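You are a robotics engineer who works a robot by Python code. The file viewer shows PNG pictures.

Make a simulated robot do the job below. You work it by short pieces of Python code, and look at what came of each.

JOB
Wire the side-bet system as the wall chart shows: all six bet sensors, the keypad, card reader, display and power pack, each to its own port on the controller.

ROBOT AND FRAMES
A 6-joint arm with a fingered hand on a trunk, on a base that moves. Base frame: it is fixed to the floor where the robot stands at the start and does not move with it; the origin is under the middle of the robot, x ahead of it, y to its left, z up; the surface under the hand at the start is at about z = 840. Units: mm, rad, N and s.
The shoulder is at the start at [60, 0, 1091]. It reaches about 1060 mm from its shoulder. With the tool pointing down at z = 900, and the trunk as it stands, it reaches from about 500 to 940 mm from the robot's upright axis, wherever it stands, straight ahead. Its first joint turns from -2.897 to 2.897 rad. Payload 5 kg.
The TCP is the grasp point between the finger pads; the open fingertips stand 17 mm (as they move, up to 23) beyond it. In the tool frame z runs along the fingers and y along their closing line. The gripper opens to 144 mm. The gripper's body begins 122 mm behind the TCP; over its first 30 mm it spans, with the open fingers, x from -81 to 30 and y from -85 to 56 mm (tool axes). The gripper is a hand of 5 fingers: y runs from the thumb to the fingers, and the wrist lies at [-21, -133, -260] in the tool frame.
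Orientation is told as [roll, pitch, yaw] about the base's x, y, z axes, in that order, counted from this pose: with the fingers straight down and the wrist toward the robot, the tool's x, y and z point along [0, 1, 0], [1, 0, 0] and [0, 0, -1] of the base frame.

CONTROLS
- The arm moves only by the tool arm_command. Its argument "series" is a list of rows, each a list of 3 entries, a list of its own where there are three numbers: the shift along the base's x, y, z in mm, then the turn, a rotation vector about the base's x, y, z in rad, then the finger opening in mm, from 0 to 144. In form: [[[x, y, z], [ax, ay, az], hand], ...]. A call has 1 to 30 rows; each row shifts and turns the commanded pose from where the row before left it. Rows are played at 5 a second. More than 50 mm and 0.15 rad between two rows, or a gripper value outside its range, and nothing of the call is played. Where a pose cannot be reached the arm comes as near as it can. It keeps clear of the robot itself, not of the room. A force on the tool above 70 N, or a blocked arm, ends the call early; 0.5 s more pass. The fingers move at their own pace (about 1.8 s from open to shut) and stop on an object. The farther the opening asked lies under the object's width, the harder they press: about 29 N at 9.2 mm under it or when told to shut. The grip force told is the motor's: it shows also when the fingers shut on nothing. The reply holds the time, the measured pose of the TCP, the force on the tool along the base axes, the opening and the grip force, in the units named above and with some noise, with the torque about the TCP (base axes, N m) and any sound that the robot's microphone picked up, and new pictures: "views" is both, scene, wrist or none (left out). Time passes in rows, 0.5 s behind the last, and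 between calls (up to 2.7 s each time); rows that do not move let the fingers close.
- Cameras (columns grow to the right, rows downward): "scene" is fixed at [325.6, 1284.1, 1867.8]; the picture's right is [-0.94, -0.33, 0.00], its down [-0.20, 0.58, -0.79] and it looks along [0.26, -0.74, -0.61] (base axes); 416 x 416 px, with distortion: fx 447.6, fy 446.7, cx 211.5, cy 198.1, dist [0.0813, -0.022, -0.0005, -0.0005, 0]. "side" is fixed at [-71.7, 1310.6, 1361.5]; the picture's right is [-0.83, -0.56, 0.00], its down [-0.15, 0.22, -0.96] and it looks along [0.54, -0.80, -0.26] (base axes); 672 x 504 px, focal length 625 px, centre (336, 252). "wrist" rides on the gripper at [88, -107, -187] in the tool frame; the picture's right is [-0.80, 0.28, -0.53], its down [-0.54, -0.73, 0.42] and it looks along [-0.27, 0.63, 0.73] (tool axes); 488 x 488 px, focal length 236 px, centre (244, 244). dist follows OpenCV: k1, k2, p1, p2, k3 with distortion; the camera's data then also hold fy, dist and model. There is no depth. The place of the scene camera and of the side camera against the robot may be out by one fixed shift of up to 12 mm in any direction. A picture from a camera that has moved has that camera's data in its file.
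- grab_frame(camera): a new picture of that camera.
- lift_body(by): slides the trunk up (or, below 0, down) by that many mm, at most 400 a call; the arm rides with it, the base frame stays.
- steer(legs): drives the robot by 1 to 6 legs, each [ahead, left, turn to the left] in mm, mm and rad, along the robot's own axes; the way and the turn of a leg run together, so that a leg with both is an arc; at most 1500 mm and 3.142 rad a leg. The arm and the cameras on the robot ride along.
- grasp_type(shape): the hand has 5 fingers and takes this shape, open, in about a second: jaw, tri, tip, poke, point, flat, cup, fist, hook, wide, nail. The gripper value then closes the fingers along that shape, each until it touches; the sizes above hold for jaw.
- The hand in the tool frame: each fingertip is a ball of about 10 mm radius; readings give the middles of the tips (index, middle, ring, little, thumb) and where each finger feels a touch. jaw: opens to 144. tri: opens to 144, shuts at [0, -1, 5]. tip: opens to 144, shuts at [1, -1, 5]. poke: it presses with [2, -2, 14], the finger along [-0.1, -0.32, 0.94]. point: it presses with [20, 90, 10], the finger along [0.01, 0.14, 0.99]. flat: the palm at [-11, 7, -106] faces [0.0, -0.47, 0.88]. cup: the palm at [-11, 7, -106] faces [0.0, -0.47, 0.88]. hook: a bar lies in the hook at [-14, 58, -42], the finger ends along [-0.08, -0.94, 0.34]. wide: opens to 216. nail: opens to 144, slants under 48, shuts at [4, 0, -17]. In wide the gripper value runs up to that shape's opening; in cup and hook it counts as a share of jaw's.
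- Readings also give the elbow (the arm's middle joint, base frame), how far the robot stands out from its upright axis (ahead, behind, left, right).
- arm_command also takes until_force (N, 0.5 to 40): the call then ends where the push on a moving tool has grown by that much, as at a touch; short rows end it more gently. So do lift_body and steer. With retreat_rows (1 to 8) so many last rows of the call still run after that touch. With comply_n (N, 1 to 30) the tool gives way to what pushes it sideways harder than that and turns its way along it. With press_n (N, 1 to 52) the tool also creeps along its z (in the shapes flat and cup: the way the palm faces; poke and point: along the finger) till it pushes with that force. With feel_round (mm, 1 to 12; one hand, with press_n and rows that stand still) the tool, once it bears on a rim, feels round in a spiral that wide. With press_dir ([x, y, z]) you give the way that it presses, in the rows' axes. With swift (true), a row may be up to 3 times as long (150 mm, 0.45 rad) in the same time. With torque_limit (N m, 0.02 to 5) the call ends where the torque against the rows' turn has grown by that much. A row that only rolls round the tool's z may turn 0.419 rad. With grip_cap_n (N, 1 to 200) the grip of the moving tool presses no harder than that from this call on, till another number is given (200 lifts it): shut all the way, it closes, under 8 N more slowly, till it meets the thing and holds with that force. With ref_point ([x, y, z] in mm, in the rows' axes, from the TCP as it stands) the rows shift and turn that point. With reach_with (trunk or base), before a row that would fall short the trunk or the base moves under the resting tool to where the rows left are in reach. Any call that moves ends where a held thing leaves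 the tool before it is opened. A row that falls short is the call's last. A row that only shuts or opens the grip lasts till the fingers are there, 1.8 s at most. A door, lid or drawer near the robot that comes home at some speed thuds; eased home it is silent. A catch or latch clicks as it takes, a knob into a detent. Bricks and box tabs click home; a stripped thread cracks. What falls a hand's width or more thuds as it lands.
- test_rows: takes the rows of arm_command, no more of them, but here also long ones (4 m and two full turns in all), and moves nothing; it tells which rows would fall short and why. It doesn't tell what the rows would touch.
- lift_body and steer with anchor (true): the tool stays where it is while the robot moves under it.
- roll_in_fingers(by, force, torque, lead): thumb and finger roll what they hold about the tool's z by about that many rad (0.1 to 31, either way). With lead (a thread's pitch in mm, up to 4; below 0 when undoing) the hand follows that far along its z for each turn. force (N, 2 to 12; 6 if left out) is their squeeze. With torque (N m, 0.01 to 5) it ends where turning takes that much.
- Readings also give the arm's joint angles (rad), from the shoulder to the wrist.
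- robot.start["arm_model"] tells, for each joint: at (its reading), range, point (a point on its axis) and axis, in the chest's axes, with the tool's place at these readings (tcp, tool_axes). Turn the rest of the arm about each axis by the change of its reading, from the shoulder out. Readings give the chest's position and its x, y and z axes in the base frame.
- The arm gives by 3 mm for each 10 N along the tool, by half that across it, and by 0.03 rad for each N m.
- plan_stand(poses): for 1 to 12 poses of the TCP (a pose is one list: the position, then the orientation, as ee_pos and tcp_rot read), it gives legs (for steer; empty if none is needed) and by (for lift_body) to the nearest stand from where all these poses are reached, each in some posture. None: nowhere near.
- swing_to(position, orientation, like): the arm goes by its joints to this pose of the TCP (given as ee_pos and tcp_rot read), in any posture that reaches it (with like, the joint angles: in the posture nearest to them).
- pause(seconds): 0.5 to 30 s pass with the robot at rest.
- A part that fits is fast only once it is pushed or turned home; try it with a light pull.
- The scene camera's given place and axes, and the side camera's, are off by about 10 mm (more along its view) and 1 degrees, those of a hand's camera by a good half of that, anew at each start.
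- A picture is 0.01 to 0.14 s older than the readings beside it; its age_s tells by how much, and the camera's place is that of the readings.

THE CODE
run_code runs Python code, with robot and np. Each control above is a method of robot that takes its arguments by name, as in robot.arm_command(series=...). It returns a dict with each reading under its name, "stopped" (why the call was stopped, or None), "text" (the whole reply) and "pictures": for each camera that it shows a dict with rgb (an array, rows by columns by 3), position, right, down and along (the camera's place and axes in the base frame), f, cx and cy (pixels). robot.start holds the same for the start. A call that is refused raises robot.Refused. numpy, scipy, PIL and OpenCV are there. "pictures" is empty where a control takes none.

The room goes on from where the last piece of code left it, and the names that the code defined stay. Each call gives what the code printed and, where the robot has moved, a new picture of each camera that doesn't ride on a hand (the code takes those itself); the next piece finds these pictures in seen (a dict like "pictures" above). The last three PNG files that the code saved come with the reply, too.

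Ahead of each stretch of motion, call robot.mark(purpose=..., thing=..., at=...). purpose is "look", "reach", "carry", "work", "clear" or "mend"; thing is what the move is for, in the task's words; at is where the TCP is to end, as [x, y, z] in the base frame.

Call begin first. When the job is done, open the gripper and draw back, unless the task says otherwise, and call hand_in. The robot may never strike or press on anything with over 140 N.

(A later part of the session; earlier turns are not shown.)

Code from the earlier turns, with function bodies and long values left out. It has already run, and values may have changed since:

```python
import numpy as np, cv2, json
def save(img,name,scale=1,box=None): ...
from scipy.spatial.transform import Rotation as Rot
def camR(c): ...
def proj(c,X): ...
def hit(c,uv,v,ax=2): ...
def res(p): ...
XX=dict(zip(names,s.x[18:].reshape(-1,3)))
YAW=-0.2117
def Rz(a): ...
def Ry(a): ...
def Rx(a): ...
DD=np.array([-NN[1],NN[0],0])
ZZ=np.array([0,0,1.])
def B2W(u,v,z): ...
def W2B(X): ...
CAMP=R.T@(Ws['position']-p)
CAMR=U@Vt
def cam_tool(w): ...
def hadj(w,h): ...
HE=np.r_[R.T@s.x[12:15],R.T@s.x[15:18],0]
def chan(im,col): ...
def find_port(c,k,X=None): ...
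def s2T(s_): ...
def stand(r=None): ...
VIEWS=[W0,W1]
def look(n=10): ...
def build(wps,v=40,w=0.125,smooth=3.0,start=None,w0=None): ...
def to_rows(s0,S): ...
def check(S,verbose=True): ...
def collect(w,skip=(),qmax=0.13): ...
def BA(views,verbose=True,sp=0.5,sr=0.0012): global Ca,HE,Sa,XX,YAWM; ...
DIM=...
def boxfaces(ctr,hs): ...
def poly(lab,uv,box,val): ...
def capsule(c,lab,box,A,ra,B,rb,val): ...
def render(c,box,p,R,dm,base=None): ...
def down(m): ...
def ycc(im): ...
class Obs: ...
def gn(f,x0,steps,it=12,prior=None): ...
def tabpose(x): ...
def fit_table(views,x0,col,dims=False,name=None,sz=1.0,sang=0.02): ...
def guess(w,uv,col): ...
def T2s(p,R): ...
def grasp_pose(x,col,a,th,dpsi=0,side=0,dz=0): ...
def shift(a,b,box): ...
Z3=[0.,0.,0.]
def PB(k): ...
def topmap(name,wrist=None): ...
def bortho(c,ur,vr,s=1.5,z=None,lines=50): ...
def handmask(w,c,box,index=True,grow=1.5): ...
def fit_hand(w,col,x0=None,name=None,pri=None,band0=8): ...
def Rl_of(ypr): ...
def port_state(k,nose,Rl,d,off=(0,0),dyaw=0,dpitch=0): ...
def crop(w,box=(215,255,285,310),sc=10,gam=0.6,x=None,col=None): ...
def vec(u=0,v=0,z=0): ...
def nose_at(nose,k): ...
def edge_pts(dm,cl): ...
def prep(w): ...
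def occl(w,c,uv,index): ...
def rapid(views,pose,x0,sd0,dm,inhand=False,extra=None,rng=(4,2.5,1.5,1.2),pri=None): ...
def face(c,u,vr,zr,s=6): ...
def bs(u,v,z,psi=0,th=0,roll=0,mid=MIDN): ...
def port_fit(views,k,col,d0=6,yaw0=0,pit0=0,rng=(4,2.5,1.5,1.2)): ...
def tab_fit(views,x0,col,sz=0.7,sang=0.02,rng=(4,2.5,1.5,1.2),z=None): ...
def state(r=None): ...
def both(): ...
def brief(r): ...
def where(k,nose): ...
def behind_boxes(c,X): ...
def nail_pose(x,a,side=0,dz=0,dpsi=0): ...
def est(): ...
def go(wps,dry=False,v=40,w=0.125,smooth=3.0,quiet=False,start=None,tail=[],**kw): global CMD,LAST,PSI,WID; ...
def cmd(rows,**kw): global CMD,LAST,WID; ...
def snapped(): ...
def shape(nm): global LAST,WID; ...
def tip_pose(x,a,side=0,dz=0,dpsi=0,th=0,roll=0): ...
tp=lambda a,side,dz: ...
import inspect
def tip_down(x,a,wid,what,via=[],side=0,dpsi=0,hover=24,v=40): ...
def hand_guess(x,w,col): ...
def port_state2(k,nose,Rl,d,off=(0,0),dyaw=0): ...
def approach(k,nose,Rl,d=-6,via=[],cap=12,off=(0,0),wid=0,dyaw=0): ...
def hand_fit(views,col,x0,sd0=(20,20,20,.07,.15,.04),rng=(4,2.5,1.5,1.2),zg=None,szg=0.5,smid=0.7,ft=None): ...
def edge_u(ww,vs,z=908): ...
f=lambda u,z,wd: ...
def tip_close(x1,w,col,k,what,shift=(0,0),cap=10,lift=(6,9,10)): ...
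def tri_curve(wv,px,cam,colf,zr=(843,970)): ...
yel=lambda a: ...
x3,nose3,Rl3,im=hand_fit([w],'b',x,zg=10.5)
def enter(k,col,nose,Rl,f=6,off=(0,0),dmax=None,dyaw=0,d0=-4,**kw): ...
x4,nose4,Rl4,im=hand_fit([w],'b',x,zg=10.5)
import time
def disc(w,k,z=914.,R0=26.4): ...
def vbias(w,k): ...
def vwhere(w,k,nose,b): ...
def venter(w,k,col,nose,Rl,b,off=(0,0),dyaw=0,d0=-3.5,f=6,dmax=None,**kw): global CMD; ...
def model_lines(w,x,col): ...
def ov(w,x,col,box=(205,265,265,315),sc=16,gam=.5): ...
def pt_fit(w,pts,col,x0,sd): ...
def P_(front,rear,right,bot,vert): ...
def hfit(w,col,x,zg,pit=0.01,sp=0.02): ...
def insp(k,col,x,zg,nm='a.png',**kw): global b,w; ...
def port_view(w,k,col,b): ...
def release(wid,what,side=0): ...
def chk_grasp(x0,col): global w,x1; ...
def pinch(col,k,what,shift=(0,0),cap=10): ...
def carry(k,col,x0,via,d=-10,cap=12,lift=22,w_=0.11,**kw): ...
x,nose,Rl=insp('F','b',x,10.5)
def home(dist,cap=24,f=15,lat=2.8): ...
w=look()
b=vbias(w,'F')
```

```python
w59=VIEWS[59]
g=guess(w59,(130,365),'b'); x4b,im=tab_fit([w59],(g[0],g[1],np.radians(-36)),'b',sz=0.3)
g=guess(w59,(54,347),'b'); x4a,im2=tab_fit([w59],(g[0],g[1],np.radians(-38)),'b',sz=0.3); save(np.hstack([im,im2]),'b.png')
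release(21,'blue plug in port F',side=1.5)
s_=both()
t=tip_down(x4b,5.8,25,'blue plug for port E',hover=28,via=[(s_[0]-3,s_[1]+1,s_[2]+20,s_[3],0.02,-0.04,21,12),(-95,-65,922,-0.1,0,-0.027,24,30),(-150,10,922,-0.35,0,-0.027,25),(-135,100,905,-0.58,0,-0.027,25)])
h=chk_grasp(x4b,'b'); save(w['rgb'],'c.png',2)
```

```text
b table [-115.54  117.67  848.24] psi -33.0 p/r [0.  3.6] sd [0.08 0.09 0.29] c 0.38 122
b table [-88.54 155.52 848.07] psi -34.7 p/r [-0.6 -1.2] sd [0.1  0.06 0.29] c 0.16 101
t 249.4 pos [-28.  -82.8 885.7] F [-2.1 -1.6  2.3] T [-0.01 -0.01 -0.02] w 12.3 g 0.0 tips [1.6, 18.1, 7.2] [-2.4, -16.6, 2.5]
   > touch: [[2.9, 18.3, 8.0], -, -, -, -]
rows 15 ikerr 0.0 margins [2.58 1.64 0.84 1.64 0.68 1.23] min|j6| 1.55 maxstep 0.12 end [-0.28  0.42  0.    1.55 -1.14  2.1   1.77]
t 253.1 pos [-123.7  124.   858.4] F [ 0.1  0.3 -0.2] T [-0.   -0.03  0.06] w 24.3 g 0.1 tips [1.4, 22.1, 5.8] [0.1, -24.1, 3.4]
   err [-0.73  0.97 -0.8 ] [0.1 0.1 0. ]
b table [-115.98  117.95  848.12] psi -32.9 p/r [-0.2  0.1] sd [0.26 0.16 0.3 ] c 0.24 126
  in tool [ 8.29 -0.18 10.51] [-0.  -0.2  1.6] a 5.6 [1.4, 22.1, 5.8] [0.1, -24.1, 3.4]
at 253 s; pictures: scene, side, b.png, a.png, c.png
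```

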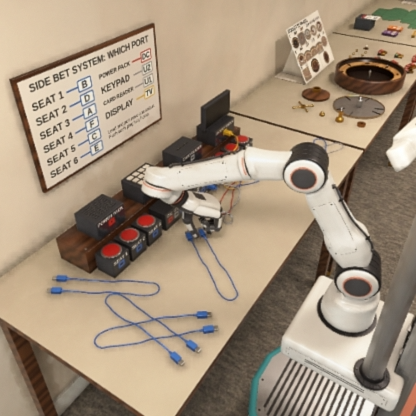

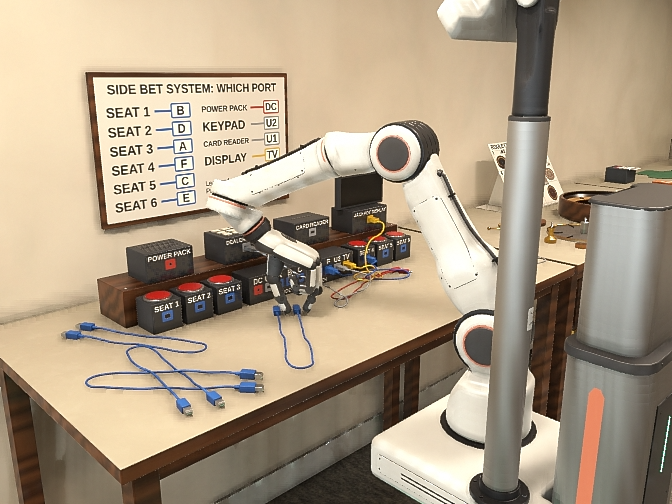

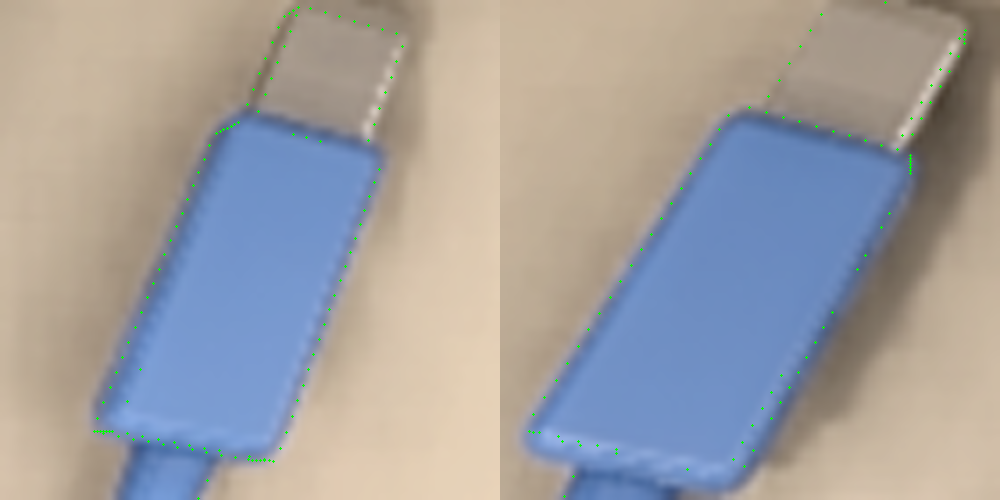

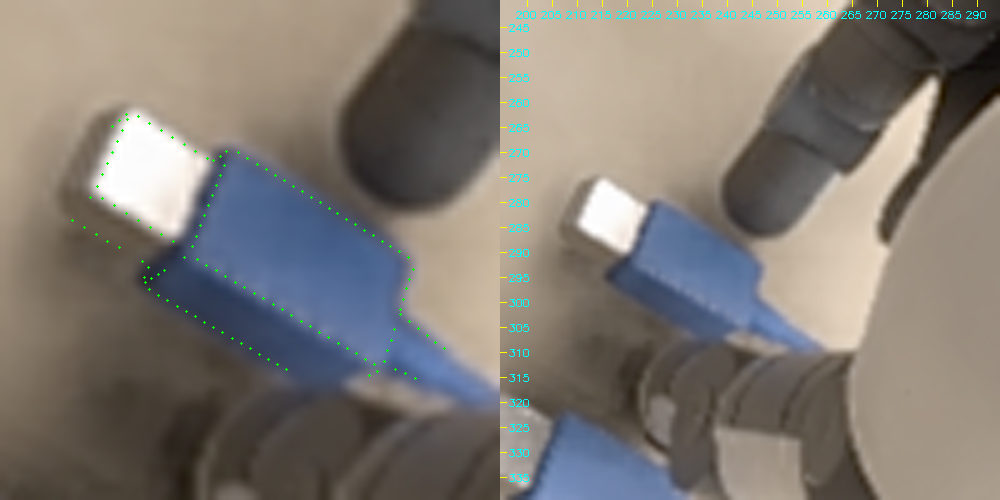

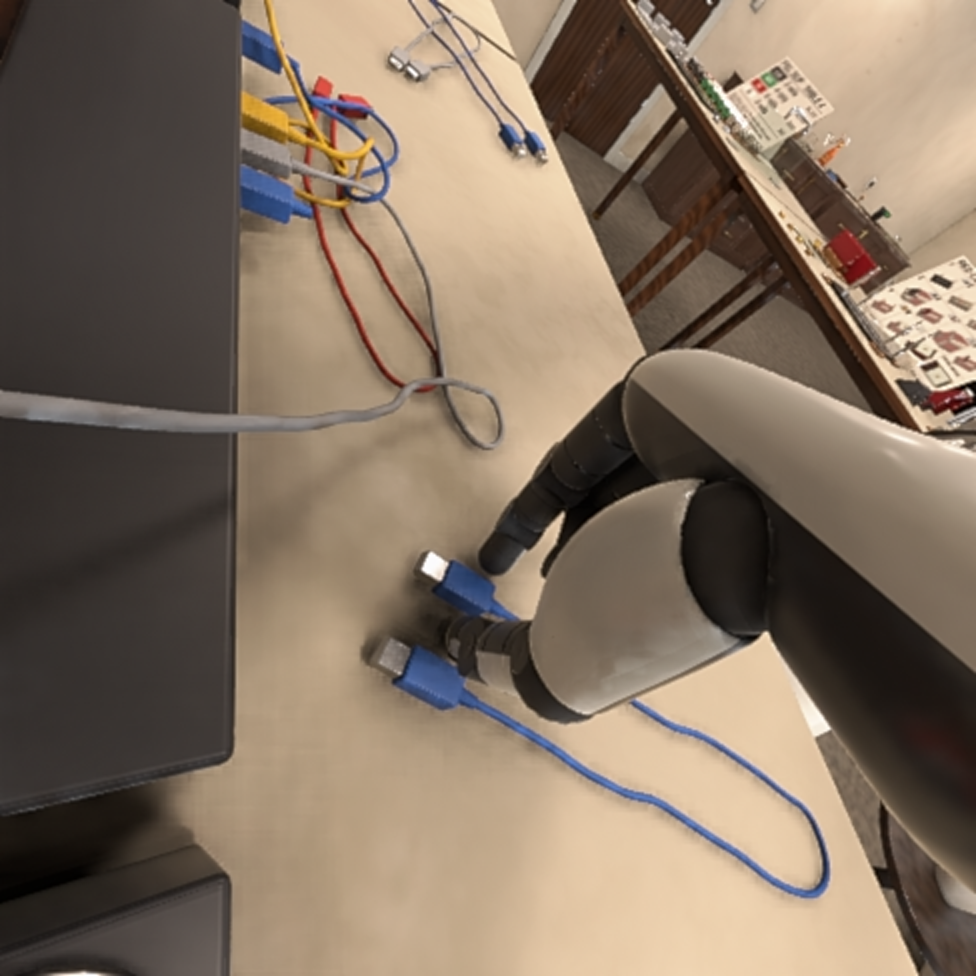

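```python
x0,ok=pinch('b','E','blue plug to port E',shift=(0.5,1.0))
if ok:
    carry('E','b',x0,[(-175,50,898,-0.45,0,-0.04,0),(-190,-45,896,-0.15,0,-0.05,0),(-130,-58,890,0,0,-0.06,0)])
    x,nose,Rl=insp('E','b',x0,10.1)
    hand_fit([w],'b',x,zg=10.1)
```

```text
t 254.6 pos [-123.5  123.6  858.1] F [ 1.1 -0.3  2.9] T [ 0.09 -0.09  0.  ] w 12.0 g 9.9 tips [1.6, 14.8, 5.6] [0.6, -17.4, 3.7]
   > mean force: [0.89, 1.11, 4.41]
   > touch: [[1.0, 8.1, 5.6], -, -, -, [1.4, -12.8, 7.9]]
rows 15 ikerr 0.0 margins [2.58 1.5  0.6  1.67 0.73 1.23] min|j6| 1.48 maxstep 0.13 end [-0.    0.31  0.    1.65 -1.19  1.51  1.4 ]
t 257.9 pos [-51.3 -54.6 883.8] F [-0.3  0.3  0. ] T [-0.02  0.01  0.02] w 11.9 g 11.9 tips [0.6, 13.8, 5.8] [0.2, -17.4, 3.2]
   > touch: [[0.6, 6.3, 4.6], -, -, -, [0.3, -9.4, 4.2]]
   err [-0.64 -0.52 -1.64] [-0.2 -0.5 -0.4]
inhand [ 8.43 -1.75 10.03] ypr [-1.4  0.2  3.6] sd [0.9 1.1 1.5] nose [33.82 -1.14 10.13] c 0.18 84
   bias [-0.22 -0.66] nose [-10.43  -0.35  -2.35] plug ypr [-1.6  0.1 -0.2]
inhand [ 8.57 -1.97  9.58] ypr [ 0.1 -2.3  4.5] sd [1.1 1.8 1.8] nose [33.95 -2.    8.55] c 0.16 84 idx [ -7.83 -15.39   5.33] thb [-8.08 15.92  5.47]
at 258 s; pictures: scene, side, a.png
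```

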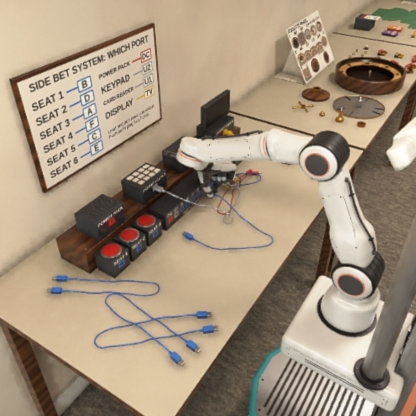

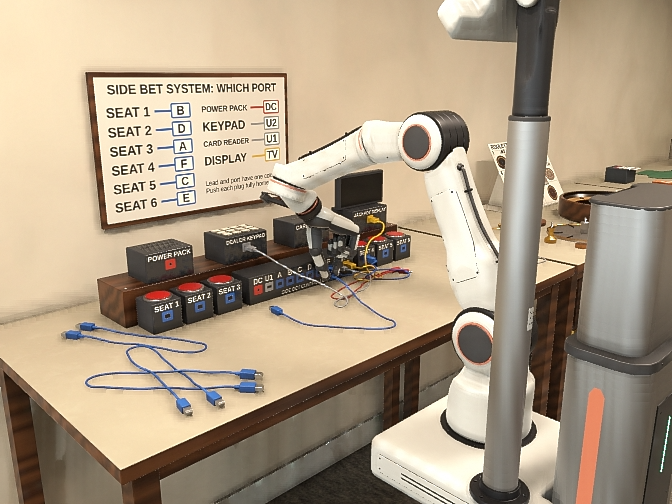

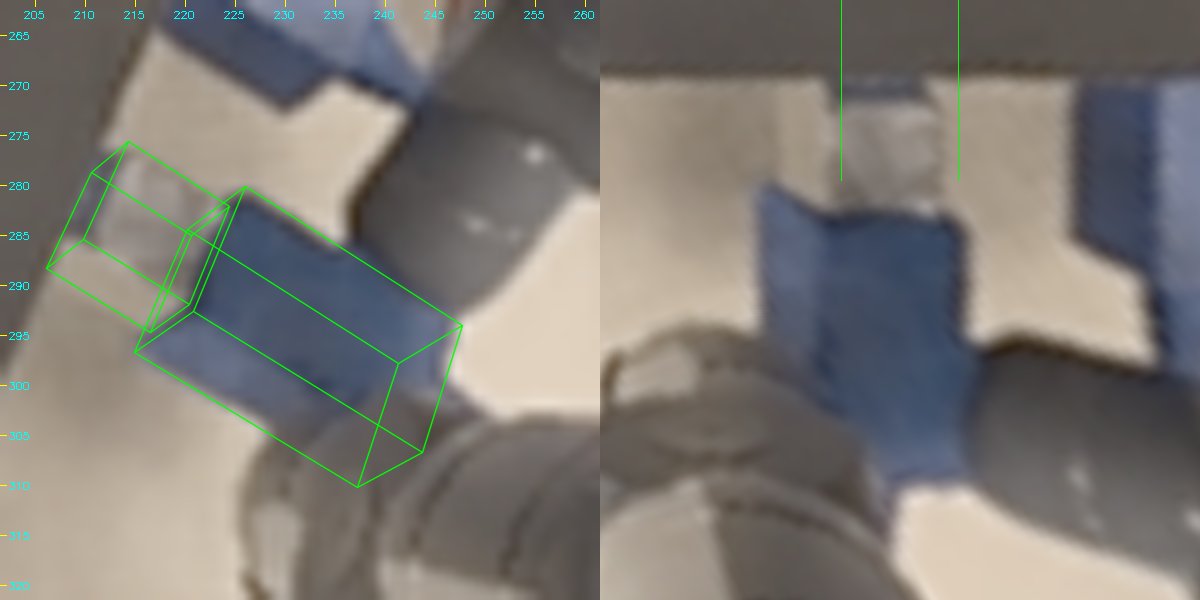

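```python
edge_pts0=edge_pts
RELIEF=False
def edge_pts(dm,cl):
    P,T,Wt=edge_pts0(dm,cl)
    m=(P[:,0]>-dm[0]/2-0.5) if not RELIEF else np.ones(len(P),bool)
    return P[m],T[m],Wt[m]
for i in (-1,-8,-7,60,61):
    ww=VIEWS[i]; print(i,ww['r']['time'])
    xx,nn,RR,im=hfit(ww,'b',x,10.1); hfit(ww,'b',xx,10.1,sp=0.2)
xx,nn,RR,im=hfit(w,'b',x,10.1)
c=dict(hadj(w,HE)); c['rgb']=(255*(w['rgb']/255.)**.55).astype(np.uint8); P=PB('E')
o=bortho(c,(P[0]-60,P[0]),(P[1]-30,P[1]+30),s=16,z=879.5,lines=1000).copy()
for a in model_lines(w,xx,'b'):
    q=[W2B(hit(c,p_,879.5)) for p_ in proj(c,a)]; q=[(int((P[1]+30-p_[1])*16),int((P[0]-p_[0])*16)) for p_ in q]; cv2.line(o,q[0],q[1],(0,255,0),1,cv2.LINE_AA)
save(o,'a.png')
```

```text
-1 257.9
inhand [ 8.43 -1.75 10.03] ypr [-1.4  0.2  3.6] sd [0.9 1.1 1.5] nose [33.82 -1.14 10.13] c 0.18 84
inhand [ 8.69 -2.01  9.51] ypr [ 0.3 -2.8  3.4] sd [1.2 1.9 1.5] nose [34.05 -2.13  8.26] c 0.15 84
-8 238.2
inhand [ 7.37 -3.32 10.19] ypr [2.8 1.  3.2] sd [1.1 1.1 1.4] nose [32.73 -4.55 10.64] c 0.12 60
inhand [ 7.03 -3.05 10.63] ypr [1.4 4.5 3.4] sd [1.5 2.8 1.5] nose [32.35 -3.66 12.64] c 0.1 58
-7 239.8
inhand [ 8.82 -2.01 10.18] ypr [-6.1  0.6  3.4] sd [1.7 1.1 1.7] nose [34.08  0.69 10.43] c 0.16 32
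inhand [ 8.83 -2.04 10.12] ypr [-5.7  0.2  3.4] sd [4.7 7.4 1.7] nose [34.11  0.5  10.19] c 0.15 31
60 184.6
inhand [ 8.42 -1.81 10.09] ypr [0.1 0.7 3.6] sd [0.8 1.  1.5] nose [33.82 -1.85 10.4 ] c 0.23 98
inhand [ 8.21 -1.73 10.23] ypr [-0.6  2.1  3.6] sd [1.3 2.2 1.5] nose [33.59 -1.45 11.18] c 0.27 102
61 187.7
inhand [ 8.42 -1.96 10.1 ] ypr [0.4 0.6 3.6] sd [0.9 1.  1.5] nose [33.81 -2.15 10.37] c 0.2 93
inhand [ 8.38 -1.93 10.14] ypr [0.3 1.  3.6] sd [1.3 2.2 1.5] nose [33.77 -2.07 10.58] c 0.19 93
inhand [ 8.43 -1.75 10.03] ypr [-1.4  0.2  3.6] sd [0.9 1.1 1.5] nose [33.82 -1.14 10.13] c 0.18 84
at 258 s; pictures: a.png
```

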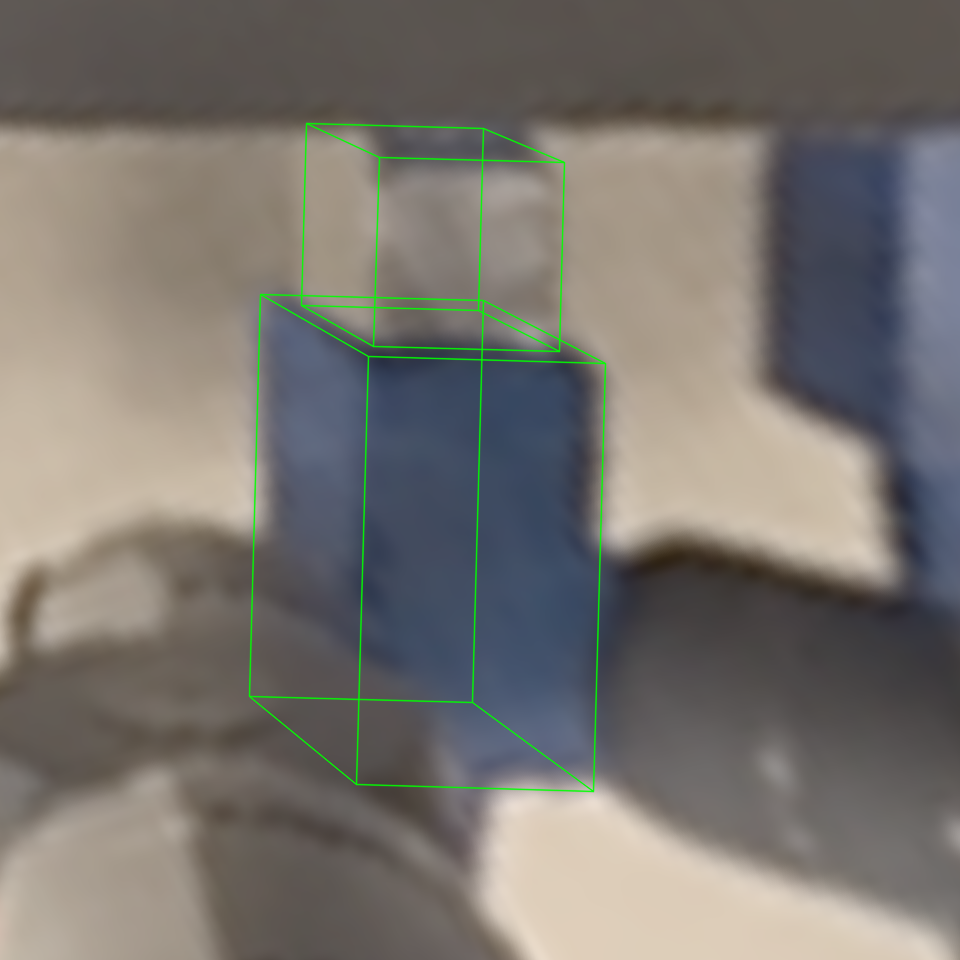

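```python
venter(w,'E','b',nose,Rl,b,off=(-0.4,0.4),dyaw=-0.045,d0=-5,f=5,grip_cap_n=18)
x,nose,Rl=insp('E','b',x,10.1)
```

```text
t 259.9 pos [-41.7 -54.1 887. ] F [-2.7 -0.5 -1. ] T [ 0.01  0.03 -0.07] w 10.7 g 18.3 tips [1.9, 13.3, 5.5] [0.2, -17.4, 3.2]
   > touch: [[2.6, 8.6, 5.6], -, -, -, [-0.1, -9.4, 4.4]]
   > stopped in row 7: the force on the tool changed by as much as was asked; the commanded pose now lies on the row's line, as far along as the tool got
inhand [ 8.92 -2.1  10.13] ypr [-0.2  0.9  3.1] sd [1.3 1.1 1.5] nose [34.32 -2.02 10.53] c 0.11 59
   bias [ 0.66 -1.34] nose [-0.7   0.52  2.13] plug ypr [-1.   0.6 -0.4]
at 260 s; pictures: scene, side, a.png
```

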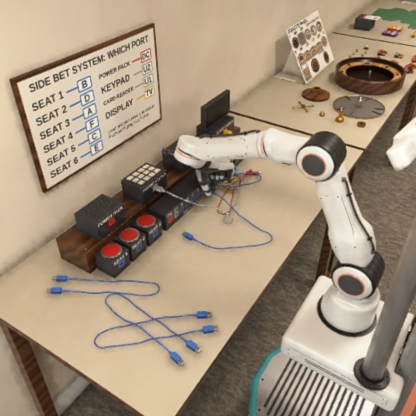

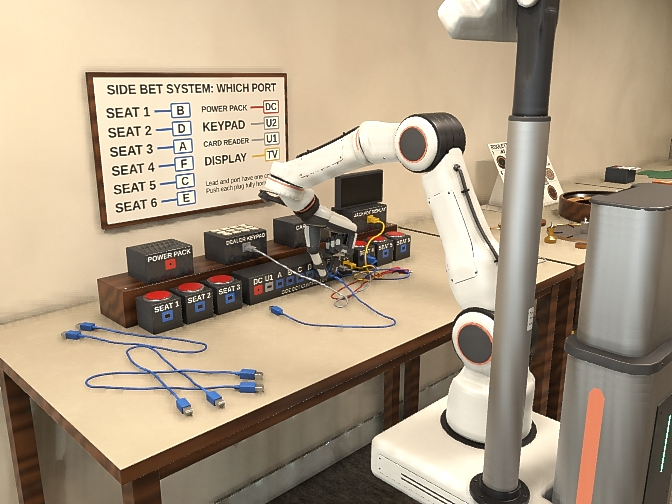

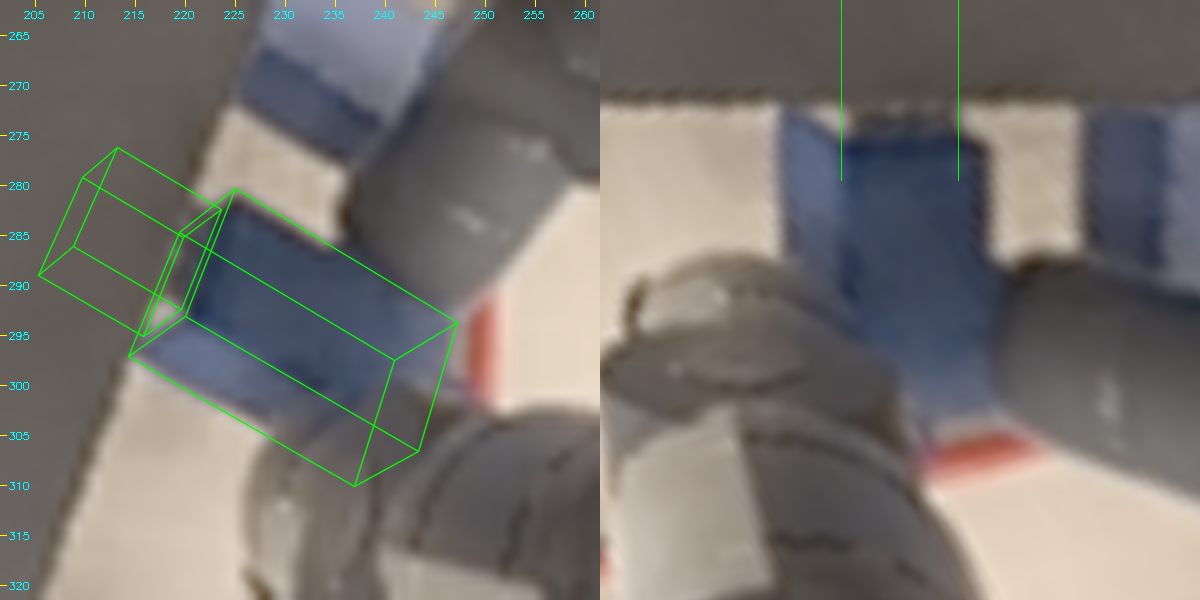

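```python
import scipy.sparse as sp_
from scipy.sparse.linalg import spsolve
SIFT=cv2.SIFT_create(nfeatures=0,contrastThreshold=0.02,edgeThreshold=8,enable_precise_upscale=True) if 'enable_precise_upscale' in (cv2.SIFT_create.__doc__ or '') else cv2.SIFT_create(nfeatures=0,contrastThreshold=0.02,edgeThreshold=8)
print(cv2.__version__, 'enable_precise_upscale' in (cv2.SIFT_create.__doc__ or ''))
HM=np.full((488,488),255,np.uint8)
cv2.fillPoly(HM,[np.array([(488,218),(400,192),(345,166),(305,170),(270,205),(225,255),(195,270),(195,320),(225,355),(285,370),(350,345),(400,400),(488,465)],np.int32)],0)
def feats(w):
    if 'ft' not in w:
        g=cv2.cvtColor((255*(w['rgb']/255.)**.7).astype(np.uint8),cv2.COLOR_RGB2GRAY)
        kp,de=SIFT.detectAndCompute(g,HM); pt=np.array([k.pt for k in kp]); sz=np.array([k.size for k in kp])
        hsv=cv2.cvtColor(w['rgb'],cv2.COLOR_RGB2HSV)
        m=sz<14; de=de[m]; de=np.sqrt(de/(de.sum(1,keepdims=True)+1e-6)); w['ft']=(pt[m],de.astype(np.float32),sz[m])
    return w['ft']
VV=[v for v in VIEWS if 'r' in v]
t0=time.time(); print([len(feats(v)[0]) for v in VV],time.time()-t0)
im=VV[-1]['rgb'].copy(); im[HM==0]//=2; im=cv2.resize(im,None,fx=2,fy=2)
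for p in feats(VV[-1])[0]: cv2.circle(im,(int(p[0]*2),int(p[1]*2)),2,(0,255,0),-1)
save(im,'a.png'); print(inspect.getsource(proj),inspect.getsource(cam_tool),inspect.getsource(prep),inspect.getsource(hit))
```

```text
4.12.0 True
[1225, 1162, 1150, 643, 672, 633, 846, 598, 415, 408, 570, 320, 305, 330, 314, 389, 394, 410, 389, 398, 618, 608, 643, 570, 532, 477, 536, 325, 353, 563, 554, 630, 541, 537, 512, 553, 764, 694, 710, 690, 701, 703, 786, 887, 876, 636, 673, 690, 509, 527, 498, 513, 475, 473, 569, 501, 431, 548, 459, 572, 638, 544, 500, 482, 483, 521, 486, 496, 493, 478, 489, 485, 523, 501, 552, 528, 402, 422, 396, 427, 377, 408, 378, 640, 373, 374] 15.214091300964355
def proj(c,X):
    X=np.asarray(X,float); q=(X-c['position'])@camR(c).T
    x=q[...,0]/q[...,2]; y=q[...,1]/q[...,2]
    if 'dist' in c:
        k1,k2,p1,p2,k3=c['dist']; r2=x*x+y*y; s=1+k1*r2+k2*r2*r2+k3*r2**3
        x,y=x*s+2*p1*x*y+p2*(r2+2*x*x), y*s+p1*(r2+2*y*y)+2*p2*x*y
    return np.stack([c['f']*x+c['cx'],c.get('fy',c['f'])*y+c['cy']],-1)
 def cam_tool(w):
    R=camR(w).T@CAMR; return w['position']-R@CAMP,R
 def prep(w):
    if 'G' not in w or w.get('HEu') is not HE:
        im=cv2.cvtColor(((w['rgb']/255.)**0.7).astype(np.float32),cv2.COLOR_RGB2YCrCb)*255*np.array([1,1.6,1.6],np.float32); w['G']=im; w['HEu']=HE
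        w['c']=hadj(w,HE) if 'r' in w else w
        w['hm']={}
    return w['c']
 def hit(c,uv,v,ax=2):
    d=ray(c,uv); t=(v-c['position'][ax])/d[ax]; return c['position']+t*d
at 260 s; pictures: a.png
```

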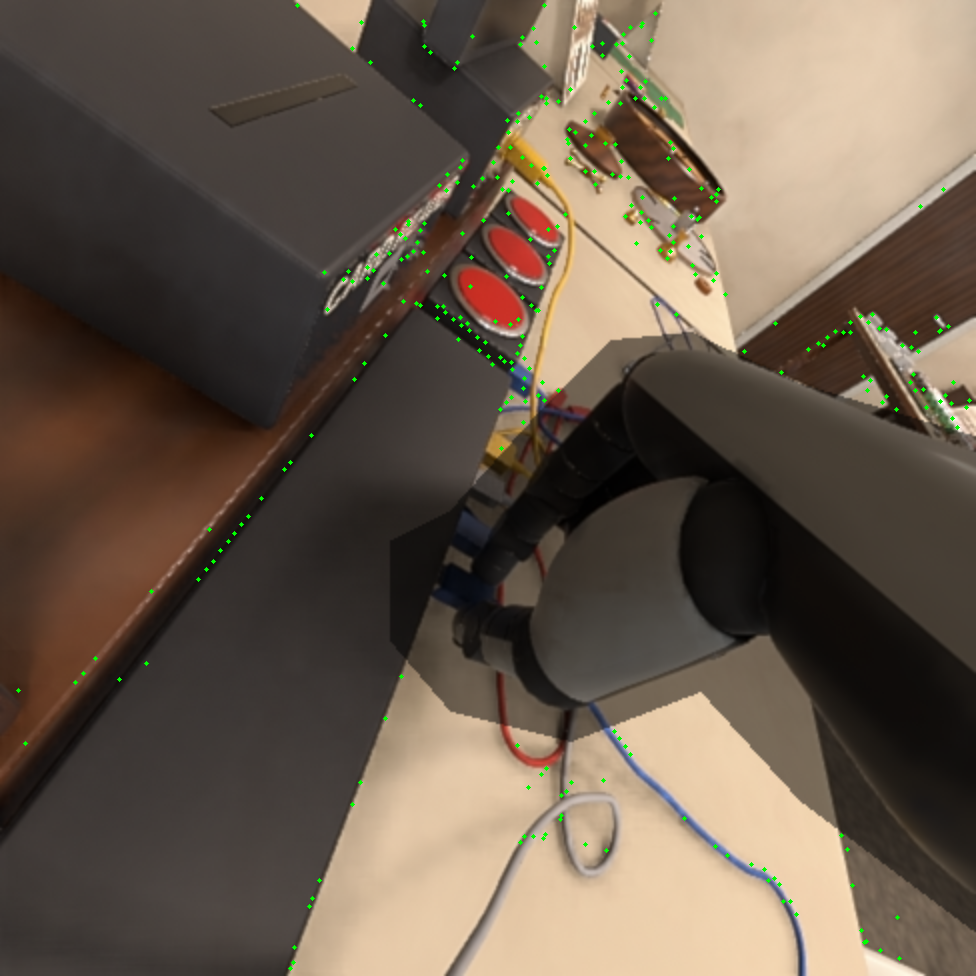

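```python
def cam0(v): c=hadj(v,HE); return np.array(c['position'],float),camR(c).copy(),c['f']
def bearings(v):
    p,R,f=cam0(v); pt=feats(v)[0]; d=np.c_[(pt-[v['cx'],v['cy']])/f,np.ones(len(pt))]@R; return d/np.linalg.norm(d,axis=1)[:,None]
def match(a,b_):
    pa,Ra,_=cam0(a); pb,Rb,_=cam0(b_); da,db=bearings(a),bearings(b_); S=feats(a)[1]@feats(b_)[1].T; t=pb-pa; L=np.linalg.norm(t)
    ang=np.arccos(np.clip(da@db.T,-1,1)); ok=ang<L/70+0.03
    if L>8:
        t=t/L; n=np.cross(t,da); nn=np.linalg.norm(n,axis=1)[:,None]; ok&=np.abs((n/np.maximum(nn,1e-6))@db.T)<0.016+ang*3/L
        ok&=((da@t)[:,None]-(db@t)[None])>-0.02
    S=np.where(ok,S,0); j=S.argmax(1); i=np.arange(len(j)); s1=S[i,j]; S2=S.copy(); S2[i,j]=0; s2=S2.max(1)
    m=(S.argmax(0)[j]==i)&(s1>0.9)&(np.sqrt(2-2*np.minimum(s1,1))<0.75*np.sqrt(2-2*np.minimum(s2,1)))
    return np.c_[i[m],j[m]]
def near(a,Vs,n):
    pa,Ra,_=cam0(a); d=[np.linalg.norm(cam0(v)[0]-pa)+150*np.linalg.norm(Rot.from_matrix(cam0(v)[1]@Ra.T).as_rotvec()) for v in Vs]
    return [int(k) for k in np.argsort(d)[:n] if d[k]<450]
MT={}
def do_match(VV):
    for i,a in enumerate(VV):
        if a.get('matched'): continue
        nb=near(a,VV,40); nb=nb[1:9]+nb[9::3]
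        for j in nb:
            key=(min(i,j),max(i,j))
            if key not in MT and i!=j: MT[key]=match(VV[key[0]],VV[key[1]])
        a['matched']=True
t0=time.time(); do_match(VV); print(len(MT),np.mean([len(m) for m in MT.values()]),time.time()-t0)
```

```text
1071 74.3109243697479 14.576691150665283
at 260 s; pictures: none, as the robot has not moved
```

```python
def disc_obs(v):
    if 'do' not in v:
        c=hadj(v,HE); v['do']={}
        for k in('S1','S2','S3','S4','S5','S6'):
            X=B2W(PB(k)[0]+34.3,PB(k)[1],914); dv=X-c['position']
            if dv@c['along']<40 or np.linalg.norm(dv)>480 or -dv[2]/np.linalg.norm(dv)<0.3: continue
            try: d=disc(v,k)
            except Exception: d=None
            if d is not None and d[3]>=95 and d[4]<0.55 and abs(d[2]-25.6)<0.8: v['do'][k]=proj(c,B2W(PB(k)[0]+d[0],PB(k)[1]+d[1],914))
    return v['do']
def skew(a): 
    o=np.zeros(a.shape[:-1]+(3,3)); o[...,0,1]=-a[...,2];o[...,0,2]=a[...,1];o[...,1,0]=a[...,2];o[...,1,2]=-a[...,0];o[...,2,0]=-a[...,1];o[...,2,1]=a[...,0]; return o
def run_ba(VV,iters=9,verbose=True):
    par={}; mem={}
    def find(a):
        while par[a]!=a: par[a]=par[par[a]]; a=par[a]
        return a
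    for (i,j),m in sorted(MT.items(),key=lambda kv:-len(kv[1])):
        for a,b_ in m:
            A,B=(i,int(a)),(j,int(b_))
            for n in(A,B):
                if n not in par: par[n]=n; mem[n]={n[0]:n[1]}
            ra,rb=find(A),find(B)
            if ra!=rb and not(mem[ra].keys()&mem[rb].keys()): par[rb]=ra; mem[ra].update(mem.pop(rb))
    C0=[cam0(v) for v in VV]; P0=np.array([c[0] for c in C0]); R0=np.array([c[1] for c in C0]); F=C0[0][2]
    tr=[t for t in mem.values() if len(t)>=3 and np.ptp(P0[list(t)],axis=0).max()>14]
    ci=[];pj=[];uv=[];sg=[]
    for n,t in enumerate(tr):
        for i,a in t.items(): ci.append(i);pj.append(n);uv.append(feats(VV[i])[0][a]);sg.append(0.25+0.04*feats(VV[i])[2][a])
    n0=len(tr); DK=('S1','S2','S3','S4','S5','S6')
    for n,k in enumerate(DK):
        for i,v in enumerate(VV):
            if k in disc_obs(v): ci.append(i);pj.append(n0+n);uv.append(v['do'][k]);sg.append(0.09)
    ci,pj,uv,sg=np.array(ci),np.array(pj),np.array(uv)-244,np.array(sg); NP=n0+6; NC=len(VV)
    P=np.array([v.get('baP',c[0]) for v,c in zip(VV,C0)]); R=np.array([v.get('baR',c[1]) for v,c in zip(VV,C0)])
    d=np.einsum('ni,nij->nj',np.c_[uv/F,np.ones(len(uv))],R[ci]); d/=np.linalg.norm(d,axis=1)[:,None]
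    M=np.eye(3)-d[:,:,None]*d[:,None]; A=np.zeros((NP,3,3)); bb=np.zeros((NP,3)); np.add.at(A,pj,M); np.add.at(bb,pj,np.einsum('nij,nj->ni',M,P[ci]))
    Xi=np.zeros((NP,3)); np.add.at(Xi,pj,P[ci]+900*d); cnt=np.maximum(1,np.bincount(pj,minlength=NP)); Xi/=cnt[:,None]
    X=np.linalg.solve(A+1e-6*np.eye(3),(bb+1e-6*Xi)[...,None])[...,0]
    for n,k in enumerate(DK): X[n0+n]=Xi[n0+n]=B2W(PB(k)[0]+34.3,PB(k)[1],914)
    bad=np.zeros(NP,bool); np.logical_or.at(bad,pj,((X[pj]-P[ci])*d).sum(1)<60); X[bad]=Xi[bad]
    Wp=np.array([1/0.9**2]*3+[1/0.003**2]*3)
    for it in range(iters):
        D=X[pj]-P[ci]; q=np.einsum('nij,nj->ni',R[ci],D); z=np.maximum(q[:,2],20); r=(F*q[:,:2]/z[:,None]-uv)/sg[:,None]
        e2=(r**2).sum(1); cs=max(1.5,12/(1+it)**1.3); wt=1/(1+e2/cs**2)**2*(q[:,2]>20)
        if it>=3:
            fr=np.bincount(pj,(e2<(2*cs)**2)*1.,NP); wt=wt*((fr>=3)&(fr>0.5*cnt))[pj]
        Jq=np.zeros((len(z),2,3)); Jq[:,0,0]=Jq[:,1,1]=F/z; Jq[:,:,2]=-F*q[:,:2]/z[:,None]**2; Jq/=sg[:,None,None]
        JX=Jq@R[ci]; JC=np.concatenate([-JX,JX@skew(D)],2)
        U=np.zeros((NC,6,6)); np.add.at(U,ci,wt[:,None,None]*JC.transpose(0,2,1)@JC); gc=np.zeros((NC,6)); np.add.at(gc,ci,wt[:,None]*np.einsum('nij,ni->nj',JC,r))
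        V=np.zeros((NP,3,3)); np.add.at(V,pj,wt[:,None,None]*JX.transpose(0,2,1)@JX); gp=np.zeros((NP,3)); np.add.at(gp,pj,wt[:,None]*np.einsum('nij,ni->nj',JX,r))
        dist=np.zeros(NP); np.maximum.at(dist,pj,np.linalg.norm(D,axis=1)); V+=np.eye(3)*(1/(0.15*dist+5)**2)[:,None,None]
        rp=np.c_[P-P0,Rot.from_matrix(R.transpose(0,2,1)@R0).as_rotvec()]; U+=np.diag(Wp); gc+=Wp*rp
        Wb=wt[:,None,None]*JC.transpose(0,2,1)@JX
        rr=(ci[:,None,None]*6+np.arange(6)[None,:,None]+0*np.arange(3)[None,None]).ravel(); cc=(pj[:,None,None]*3+0*np.arange(6)[None,:,None]+np.arange(3)[None,None]).ravel()
        Wm=sp_.csr_matrix((Wb.ravel(),(rr,cc)),shape=(NC*6,NP*3)); Vi=sp_.bsr_matrix((np.linalg.inv(V),np.arange(NP),np.arange(NP+1))).tocsr()
        Y=Wm@Vi; S=sp_.bsr_matrix((U,np.arange(NC),np.arange(NC+1))).toarray()-(Y@Wm.T).toarray()
        dc=np.linalg.solve(S,-(gc.ravel()-Y@gp.ravel())); dX=Vi@(-gp.ravel()-Wm.T@dc); dc=dc.reshape(-1,6)
        P=P+dc[:,:3]; R=R@Rot.from_rotvec(dc[:,3:]).as_matrix().transpose(0,2,1); X=X+dX.reshape(-1,3)
    for i,v in enumerate(VV): v['baP'],v['baR']=P[i],R[i]
    if verbose: print('tracks',NP,'obs',len(ci),'inl',(wt>.3).mean().round(2),'med',np.sqrt(np.median(e2[wt>0])).round(2),'prior rms',rp.std(0)*[1,1,1,1e3,1e3,1e3])
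    return X[n0:],np.linalg.inv(S)
t0=time.time(); XD,COV=run_ba(VV,12); print(time.time()-t0)
print([W2B(x_)-np.r_[PB(k)[:2],0] for x_,k in zip(XD,('S1','S2','S3','S4','S5','S6'))])
def ba_cam(v):
    c=dict(hadj(v,HE)); c['position']=v['baP']; c['right'],c['down'],c['along']=v['baR']; return c
def ba_tool(v):
    """true tool pose in the map"""
    p,R=cam_tool(v); p0,R0,_=cam0(v); dR=v['baR'].T@R0; return v['baP']+dR@(p-p0),dR@R
for i in range(48,len(VV)):
    v=VV[i]; print(i,v['r']['time'],W2B(ba_tool(v)[0]),W2B(ba_tool(v)[0])-W2B(cam_tool(v)[0]),'ee',W2B(ba_tool(v)[0])-W2B(v['r']['ee_pos']),np.sqrt(np.diag(COV)[i*6:i*6+3]))
```

```text
tracks 3513 obs 25898 inl 0.49 med 0.53 prior rms [0.61 0.55 0.51 0.81 1.01 0.98]
11.850756168365479
[array([ 34.3,   0. , 914. ]), array([ 34.3,   0. , 914. ]), array([ 34.99,   0.8 , 914.18]), array([ 34.74,   0.48, 913.96]), array([ 34.74,   0.49, 913.91]), array([ 34.42,   1.08, 914.52])]
48 158.4 [ -82.98 -156.56  887.33] [-0.07 -0.96 -0.2 ] ee [-0.07 -1.5  -0.47] [0.14 0.15 0.14]
49 158.4 [ -82.99 -156.55  887.34] [-0.07 -0.94 -0.19] ee [-0.08 -1.49 -0.46] [0.14 0.15 0.15]
50 160.1 [ -44.5  -155.18  886.52] [0.83 0.07 0.74] ee [ 0.99 -2.13  0.42] [0.14 0.15 0.15]
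51 161.6 [ -40.67 -154.87  887.47] [ 0.15 -0.05 -0.13] ee [ 0.96 -1.93 -0.13] [0.14 0.15 0.16]
52 163.9 [ -36.28 -156.13  886.38] [ 1.61 -0.47  0.02] ee [ 0.51 -0.65 -0.52] [0.14 0.15 0.16]
53 166.1 [ -31.21 -156.23  886.08] [-0.44  0.54 -0.55] ee [ 1.52 -0.91  0.08] [0.13 0.15 0.16]
54 168.8 [ -77.11 -134.6   912.79] [-0.46 -0.77  0.31] ee [ 0.09 -2.45  0.59] [0.14 0.15 0.16]
55 170.6 [ -48.23 -112.09  882.45] [ 0.39  0.2  -0.01] ee [ 0.2  -2.18  0.95] [0.14 0.17 0.17]
56 173.0 [ -42.29 -120.76  883.17] [ 0.98 -0.03  0.89] ee [ 0.93 -0.93  0.57] [0.14 0.17 0.16]
57 174.6 [-93.15 -83.97 926.46] [ 0.42 -0.05 -0.05] ee [ 0.75 -1.01 -0.24] [0.19 0.23 0.22]
58 178.8 [ -41.   -120.37  882.03] [-0.05  0.68 -0.98] ee [ 1.07 -1.39 -0.87] [0.14 0.17 0.16]
59 181.9 [-92.6   11.6  859.12] [ 0.29 -0.08 -0.18] ee [ 2.29 -1.88 -1.18] [0.3  0.28 0.4 ]
60 184.6 [-93.33  10.48 881.86] [ 0.4  -1.02 -0.05] ee [ 1.93 -2.82 -1.04] [0.32 0.29 0.36]
61 187.7 [ -85.95 -235.64  886.47] [-1.23  0.45 -0.14] ee [ 0.26 -1.22  0.67] [0.16 0.23 0.22]
62 189.4 [ -47.69 -235.21  885.77] [-0.75  0.68  0.27] ee [ 0.42 -0.08 -0.43] [0.13 0.15 0.17]
63 191.5 [ -39.88 -235.46  886.13] [ 0.57  0.8  -0.22] ee [0.17 0.5  0.13] [0.14 0.16 0.17]
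64 192.4 [ -41.31 -233.69  885.98] [-1.13 -0.13 -0.13] ee [ 0.28 -1.08  0.28] [0.14 0.16 0.17]
65 194.4 [ -40.3  -235.08  885.2 ] [ 0.43  0.43 -0.71] ee [ 0.46 -0.51 -0.3 ] [0.13 0.15 0.17]
66 212.0 [ -40.72 -237.87  883.77] [-0.55 -0.05 -0.27] ee [0.55 0.5  1.27] [0.13 0.15 0.16]
67 212.0 [ -40.72 -237.86  883.77] [-0.55 -0.04 -0.26] ee [0.55 0.51 1.27] [0.13 0.15 0.16]
68 214.6 [ -32.1  -234.94  884.95] [-0.23 -0.1   0.01] ee [ 0.48 -1.81  1.95] [0.17 0.2  0.24]
69 216.9 [ -28.54 -236.45  885.03] [-0.77 -0.86  0.84] ee [ 0.16 -0.99  0.93] [0.17 0.19 0.23]
70 219.7 [ -35.52 -237.48  883.62] [-1.63  0.02  0.8 ] ee [ 0.36 -0.17  1.12] [0.14 0.15 0.17]
71 221.2 [ -33.53 -234.04  883.64] [-1.48 -0.27  0.09] ee [ 0.42 -0.62  1.24] [0.14 0.15 0.18]
72 223.5 [ -29.08 -235.22  884.05] [ 0.12 -0.27  0.66] ee [ 0.09 -1.49  0.45] [0.14 0.16 0.19]
73 226.2 [ -25.13 -232.24  883.59] [-0.33  0.04  0.17] ee [ 0.3  -1.06 -0.01] [0.14 0.16 0.19]
74 230.4 [-100.68  -69.91  918.21] [ 1.68  0.64 -0.11] ee [ 0.12 -1.94  0.51] [0.24 0.26 0.25]
75 232.0 [-79.35 -24.38 859.44] [ 0.74  0.78 -0.59] ee [ 0.69 -0.66  0.54] [0.31 0.52 0.29]
76 236.4 [-49.7  -87.7  884.42] [0.3  1.2  0.28] ee [ 1.   -0.73 -0.28] [0.15 0.23 0.18]
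77 238.2 [-41.72 -91.09 884.9 ] [ 0.82 -0.   -0.15] ee [ 0.76 -1.59 -0.6 ] [0.14 0.21 0.18]
78 239.8 [-40.96 -89.81 886.72] [-0.07 -0.65  0.38] ee [ 0.48 -1.66 -1.28] [0.15 0.2  0.17]
79 241.1 [-41.2  -89.07 886.78] [-0.79 -0.31  0.8 ] ee [ 0.27 -1.53  0.18] [0.14 0.2  0.17]
80 243.5 [-35.72 -87.89 887.79] [ 0.35  0.33 -0.22] ee [ 0.38 -2.52  0.39] [0.15 0.22 0.19]
81 245.7 [-32.02 -87.45 887.11] [0.66 0.41 0.23] ee [ 0.53 -1.21 -1.49] [0.16 0.22 0.19]
82 248.5 [-26.74 -85.92 885.15] [-0.56 -0.14 -1.51] ee [ 1.14 -1.3  -0.65] [0.19 0.24 0.21]
83 253.1 [-123.04  122.37  858.78] [-0.14 -0.16  0.15] ee [ 0.62 -1.64  0.38] [0.65 0.87 0.72]
84 257.9 [-51.05 -54.57 883.97] [0.87 0.75 0.71] ee [0.26 0.01 0.17] [0.16 0.3  0.2 ]
85 259.9 [-41.49 -55.47 886.49] [ 0.38  0.24 -1.55] ee [ 0.21 -1.32 -0.51] [0.16 0.28 0.2 ]
at 260 s; pictures: none, as the robot has not moved
```

```python
def cam0(v):
    if 'c0' not in v: c=hadj(v,HE); v['c0']=(np.array(c['position'],float),camR(c).copy(),c['f']); v['t0']=cam_tool(v)
    return v['c0']
def apply_ba(VV):
    for v in VV:
        p0,R0,_=cam0(v); p,R=v['t0']; dR=v['baR'].T@R0; p,R=v['baP']+dR@(p-p0),dR@R
        v['position']=p+R@CAMP; v['right'],v['down'],v['along']=CAMR@R.T; v.pop('G',None)
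for v in VV: cam0(v); disc_obs(v)
apply_ba(VV)
def locate(iters=7):
    global VV
    VV=[v for v in VIEWS if 'r' in v]
    for v in VV: cam0(v); disc_obs(v)
    do_match(VV); XD,COV=run_ba(VV,iters,False); apply_ba(VV); v=VV[-1]
    print('   located',W2B(cam_tool(v)[0]),'corr',W2B(cam_tool(v)[0])-W2B(v['t0'][0]),'sd',np.sqrt(np.diag(COV)[-6:-3]))
def port_fit3(views,k,col,d0,yaw0=0):
    dm=DIM[col]
    def pose(x,w=None):
        R=Rz(YAW+x[3])@Ry(x[4])@Rx(x[5]); return XX[k]+x[1]*DD+x[2]*ZZ-R[:,0]*(dm[0]/2+x[0]),R
    x0=np.array([dm[3]-d0,0,0,yaw0,0,0])
    x,sd,im,c,n=rapid(views,pose,x0,np.array([10,3,3,.2,.03,.03]),dm,False,None,(3,2,1.5,1.2))
    print(k,'gap',round(x[0],2),'off',x[1:3],'ypr',np.degrees(x[3:]).round(1),'sd',sd[:3],'c',round(c,2),n); return im
port_fit3([VV[i] for i in(54,57,74,83,61,62,76)],'TV','y',7); port_fit3([VV[i] for i in(61,62,64,74,83,76)],'U2','g',8.5); port_fit3([VV[i] for i in(74,83,76,84)],'S4','b',10.5); port_fit3([VV[i] for i in(83,84,85)],'F','b',10.5)
print([edge_u(VV[i],[-165,-60,-20]) for i in (50,53,56,76,77,84,85)])
for i,k,x_ in((62,'S4',x3),(63,'S4',x4),(68,'S4',None),(76,'F',x),(77,'F',x),(79,'F',x),(84,'E',x),(85,'E',x)):
    v=VV[i]
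    if x_ is None: nn=np.array([29.95,-8,10.2])
    else: xx,nn,RR,im=hfit(v,'b',x_,10.0)
    print(i,k,vwhere(v,k,nn,(0,0)))
```

```text
TV gap 1.12 off [0.57 0.89] ypr [-0.2 -0.1 -1.3] sd [0.07 0.14 0.24] c 0.24 495
U2 gap 1.39 off [-0.27 -0.11] ypr [ 0.5 -0.3 -0.8] sd [0.09 0.14 0.33] c 0.23 313
S4 gap 1.07 off [-0.5  -0.13] ypr [ 1.3 -1.1 -2.5] sd [0.15 0.59 0.37] c 0.16 257
F gap 1.39 off [0.72 0.34] ypr [-1.2  0.3 -1.5] sd [0.21 0.65 0.55] c 0.27 147
[array([-6.9, -7. , -7.2]), array([-6.9, -7.1, -7.2]), array([-7.2, -7.2, -7.2]), array([-7.3, -7.3, -7.4]), array([-7.2, -7.1, -7.2]), array([-7.3, -7.2, -7.3]), array([-7.3, -7.1, -7.2])]
inhand [ 7.81 -2.01 10.08] ypr [-2.4  0.9  3.5] sd [1.  1.  1.5] nose [33.19 -0.93 10.47] c 0.16 76
62 S4 [-7.03 -1.04  0.44]
inhand [ 6.05 -2.31 10.05] ypr [4.8 0.7 3.8] sd [1.2 1.1 1.4] nose [31.36 -4.44 10.37] c 0.14 60
63 S4 [-1.16  4.13  0.99]
68 S4 [ 6.32  0.5  -0.17]
inhand [ 7.73 -3.42  9.96] ypr [2.4 0.2 3.4] sd [0.9 1.1 1.4] nose [33.11 -4.49 10.05] c 0.18 76
76 F [-9.14  3.3  -1.15]
inhand [ 7.36 -3.35 10.09] ypr [3.1 1.  3.1] sd [1.2 1.1 1.4] nose [32.72 -4.72 10.53] c 0.12 56
77 F [-1.41 -1.44 -1.23]
inhand [ 8.08 -3.28 10.09] ypr [0.5 0.9 2.8] sd [1.4 1.1 1.4] nose [33.48 -3.51 10.49] c 0.13 49
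79 F [-0.18 -0.62  0.79]
inhand [ 8.47 -1.77  9.94] ypr [-1.3  0.4  3.6] sd [1.  1.1 1.5] nose [33.86 -1.19 10.13] c 0.19 80
84 E [-9.73 -0.17 -1.61]
inhand [ 8.92 -2.13 10.03] ypr [-0.1  0.8  3.1] sd [1.4 1.1 1.5] nose [34.32 -2.1  10.41] c 0.11 55
85 E [ 0.36 -0.53  0.74]
at 260 s; pictures: none, as the robot has not moved
```

```python
def insp(k,col,x,zg,nm='a.png',**kw):
    global w,b
    w=look(); locate(); x,nose,Rl,im=hfit(w,col,x,zg,**kw); b=np.zeros(2); p,R=cam_tool(w); e=Rot.from_matrix(Rz(YAW).T@R@Rl).as_euler('ZYX')
    print('   nose',vwhere(w,k,nose,b),'plug ypr',np.degrees(e).round(1),'hand',np.degrees(T2s(p,R)[3:]).round(1))
    c=dict(hadj(w,HE)); c['rgb']=(255*(w['rgb']/255.)**.55).astype(np.uint8); P=PB(k)
    o=bortho(c,(P[0]-60,P[0]),(P[1]-30,P[1]+30),s=10,z=P[2]+DIM[col][5]/2,lines=1000)[:600,:600].copy()
    for sg in(-1,1): q=int(300+sg*DIM[col][4]/2*10); cv2.line(o,(q,0),(q,180),(0,255,0),1)
    save(np.hstack([ov(w,x,col,(202,262,262,322),10),o]),nm); return x,nose,Rl
cmd([[vec(0.6,0.4,-0.5),Z3,0.],[vec(1.0,0.3,-0.2),Z3,0.]]+[[vec(1.4,0.1,0),Z3,0.]]*7,until_force=7,grip_cap_n=22)
x,nose,Rl=insp('E','b',x,10.0)
```

```text
t 261.5 pos [-41.1 -52.8 887.1] F [-1.7  0.4 -0.3] T [ 0.03  0.03 -0.03] w 10.6 g 21.7 tips [1.3, 14.5, 5.2] [0.3, -16.2, 4.5]
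   > touch: [[1.2, 8.2, 5.2], -, -, -, [-0.3, -7.9, 4.3]]
   > stopped in row 5: the force on the tool changed by as much as was asked; the commanded pose now lies on the row's line, as far along as the tool got
   located [-40.11 -54.   886.45] corr [0.2  0.05 0.22] sd [0.16 0.29 0.21]
inhand [ 8.41 -1.75 10.03] ypr [-1.2  0.5  3. ] sd [1.5 1.1 1.5] nose [33.8  -1.2  10.25] c 0.08 42
   nose [ 1.15 -0.09  0.77] plug ypr [-2.4  0.3 -0.5] hand [-1.1  0.2 -3.5]
at 261 s; pictures: scene, side, a.png
```

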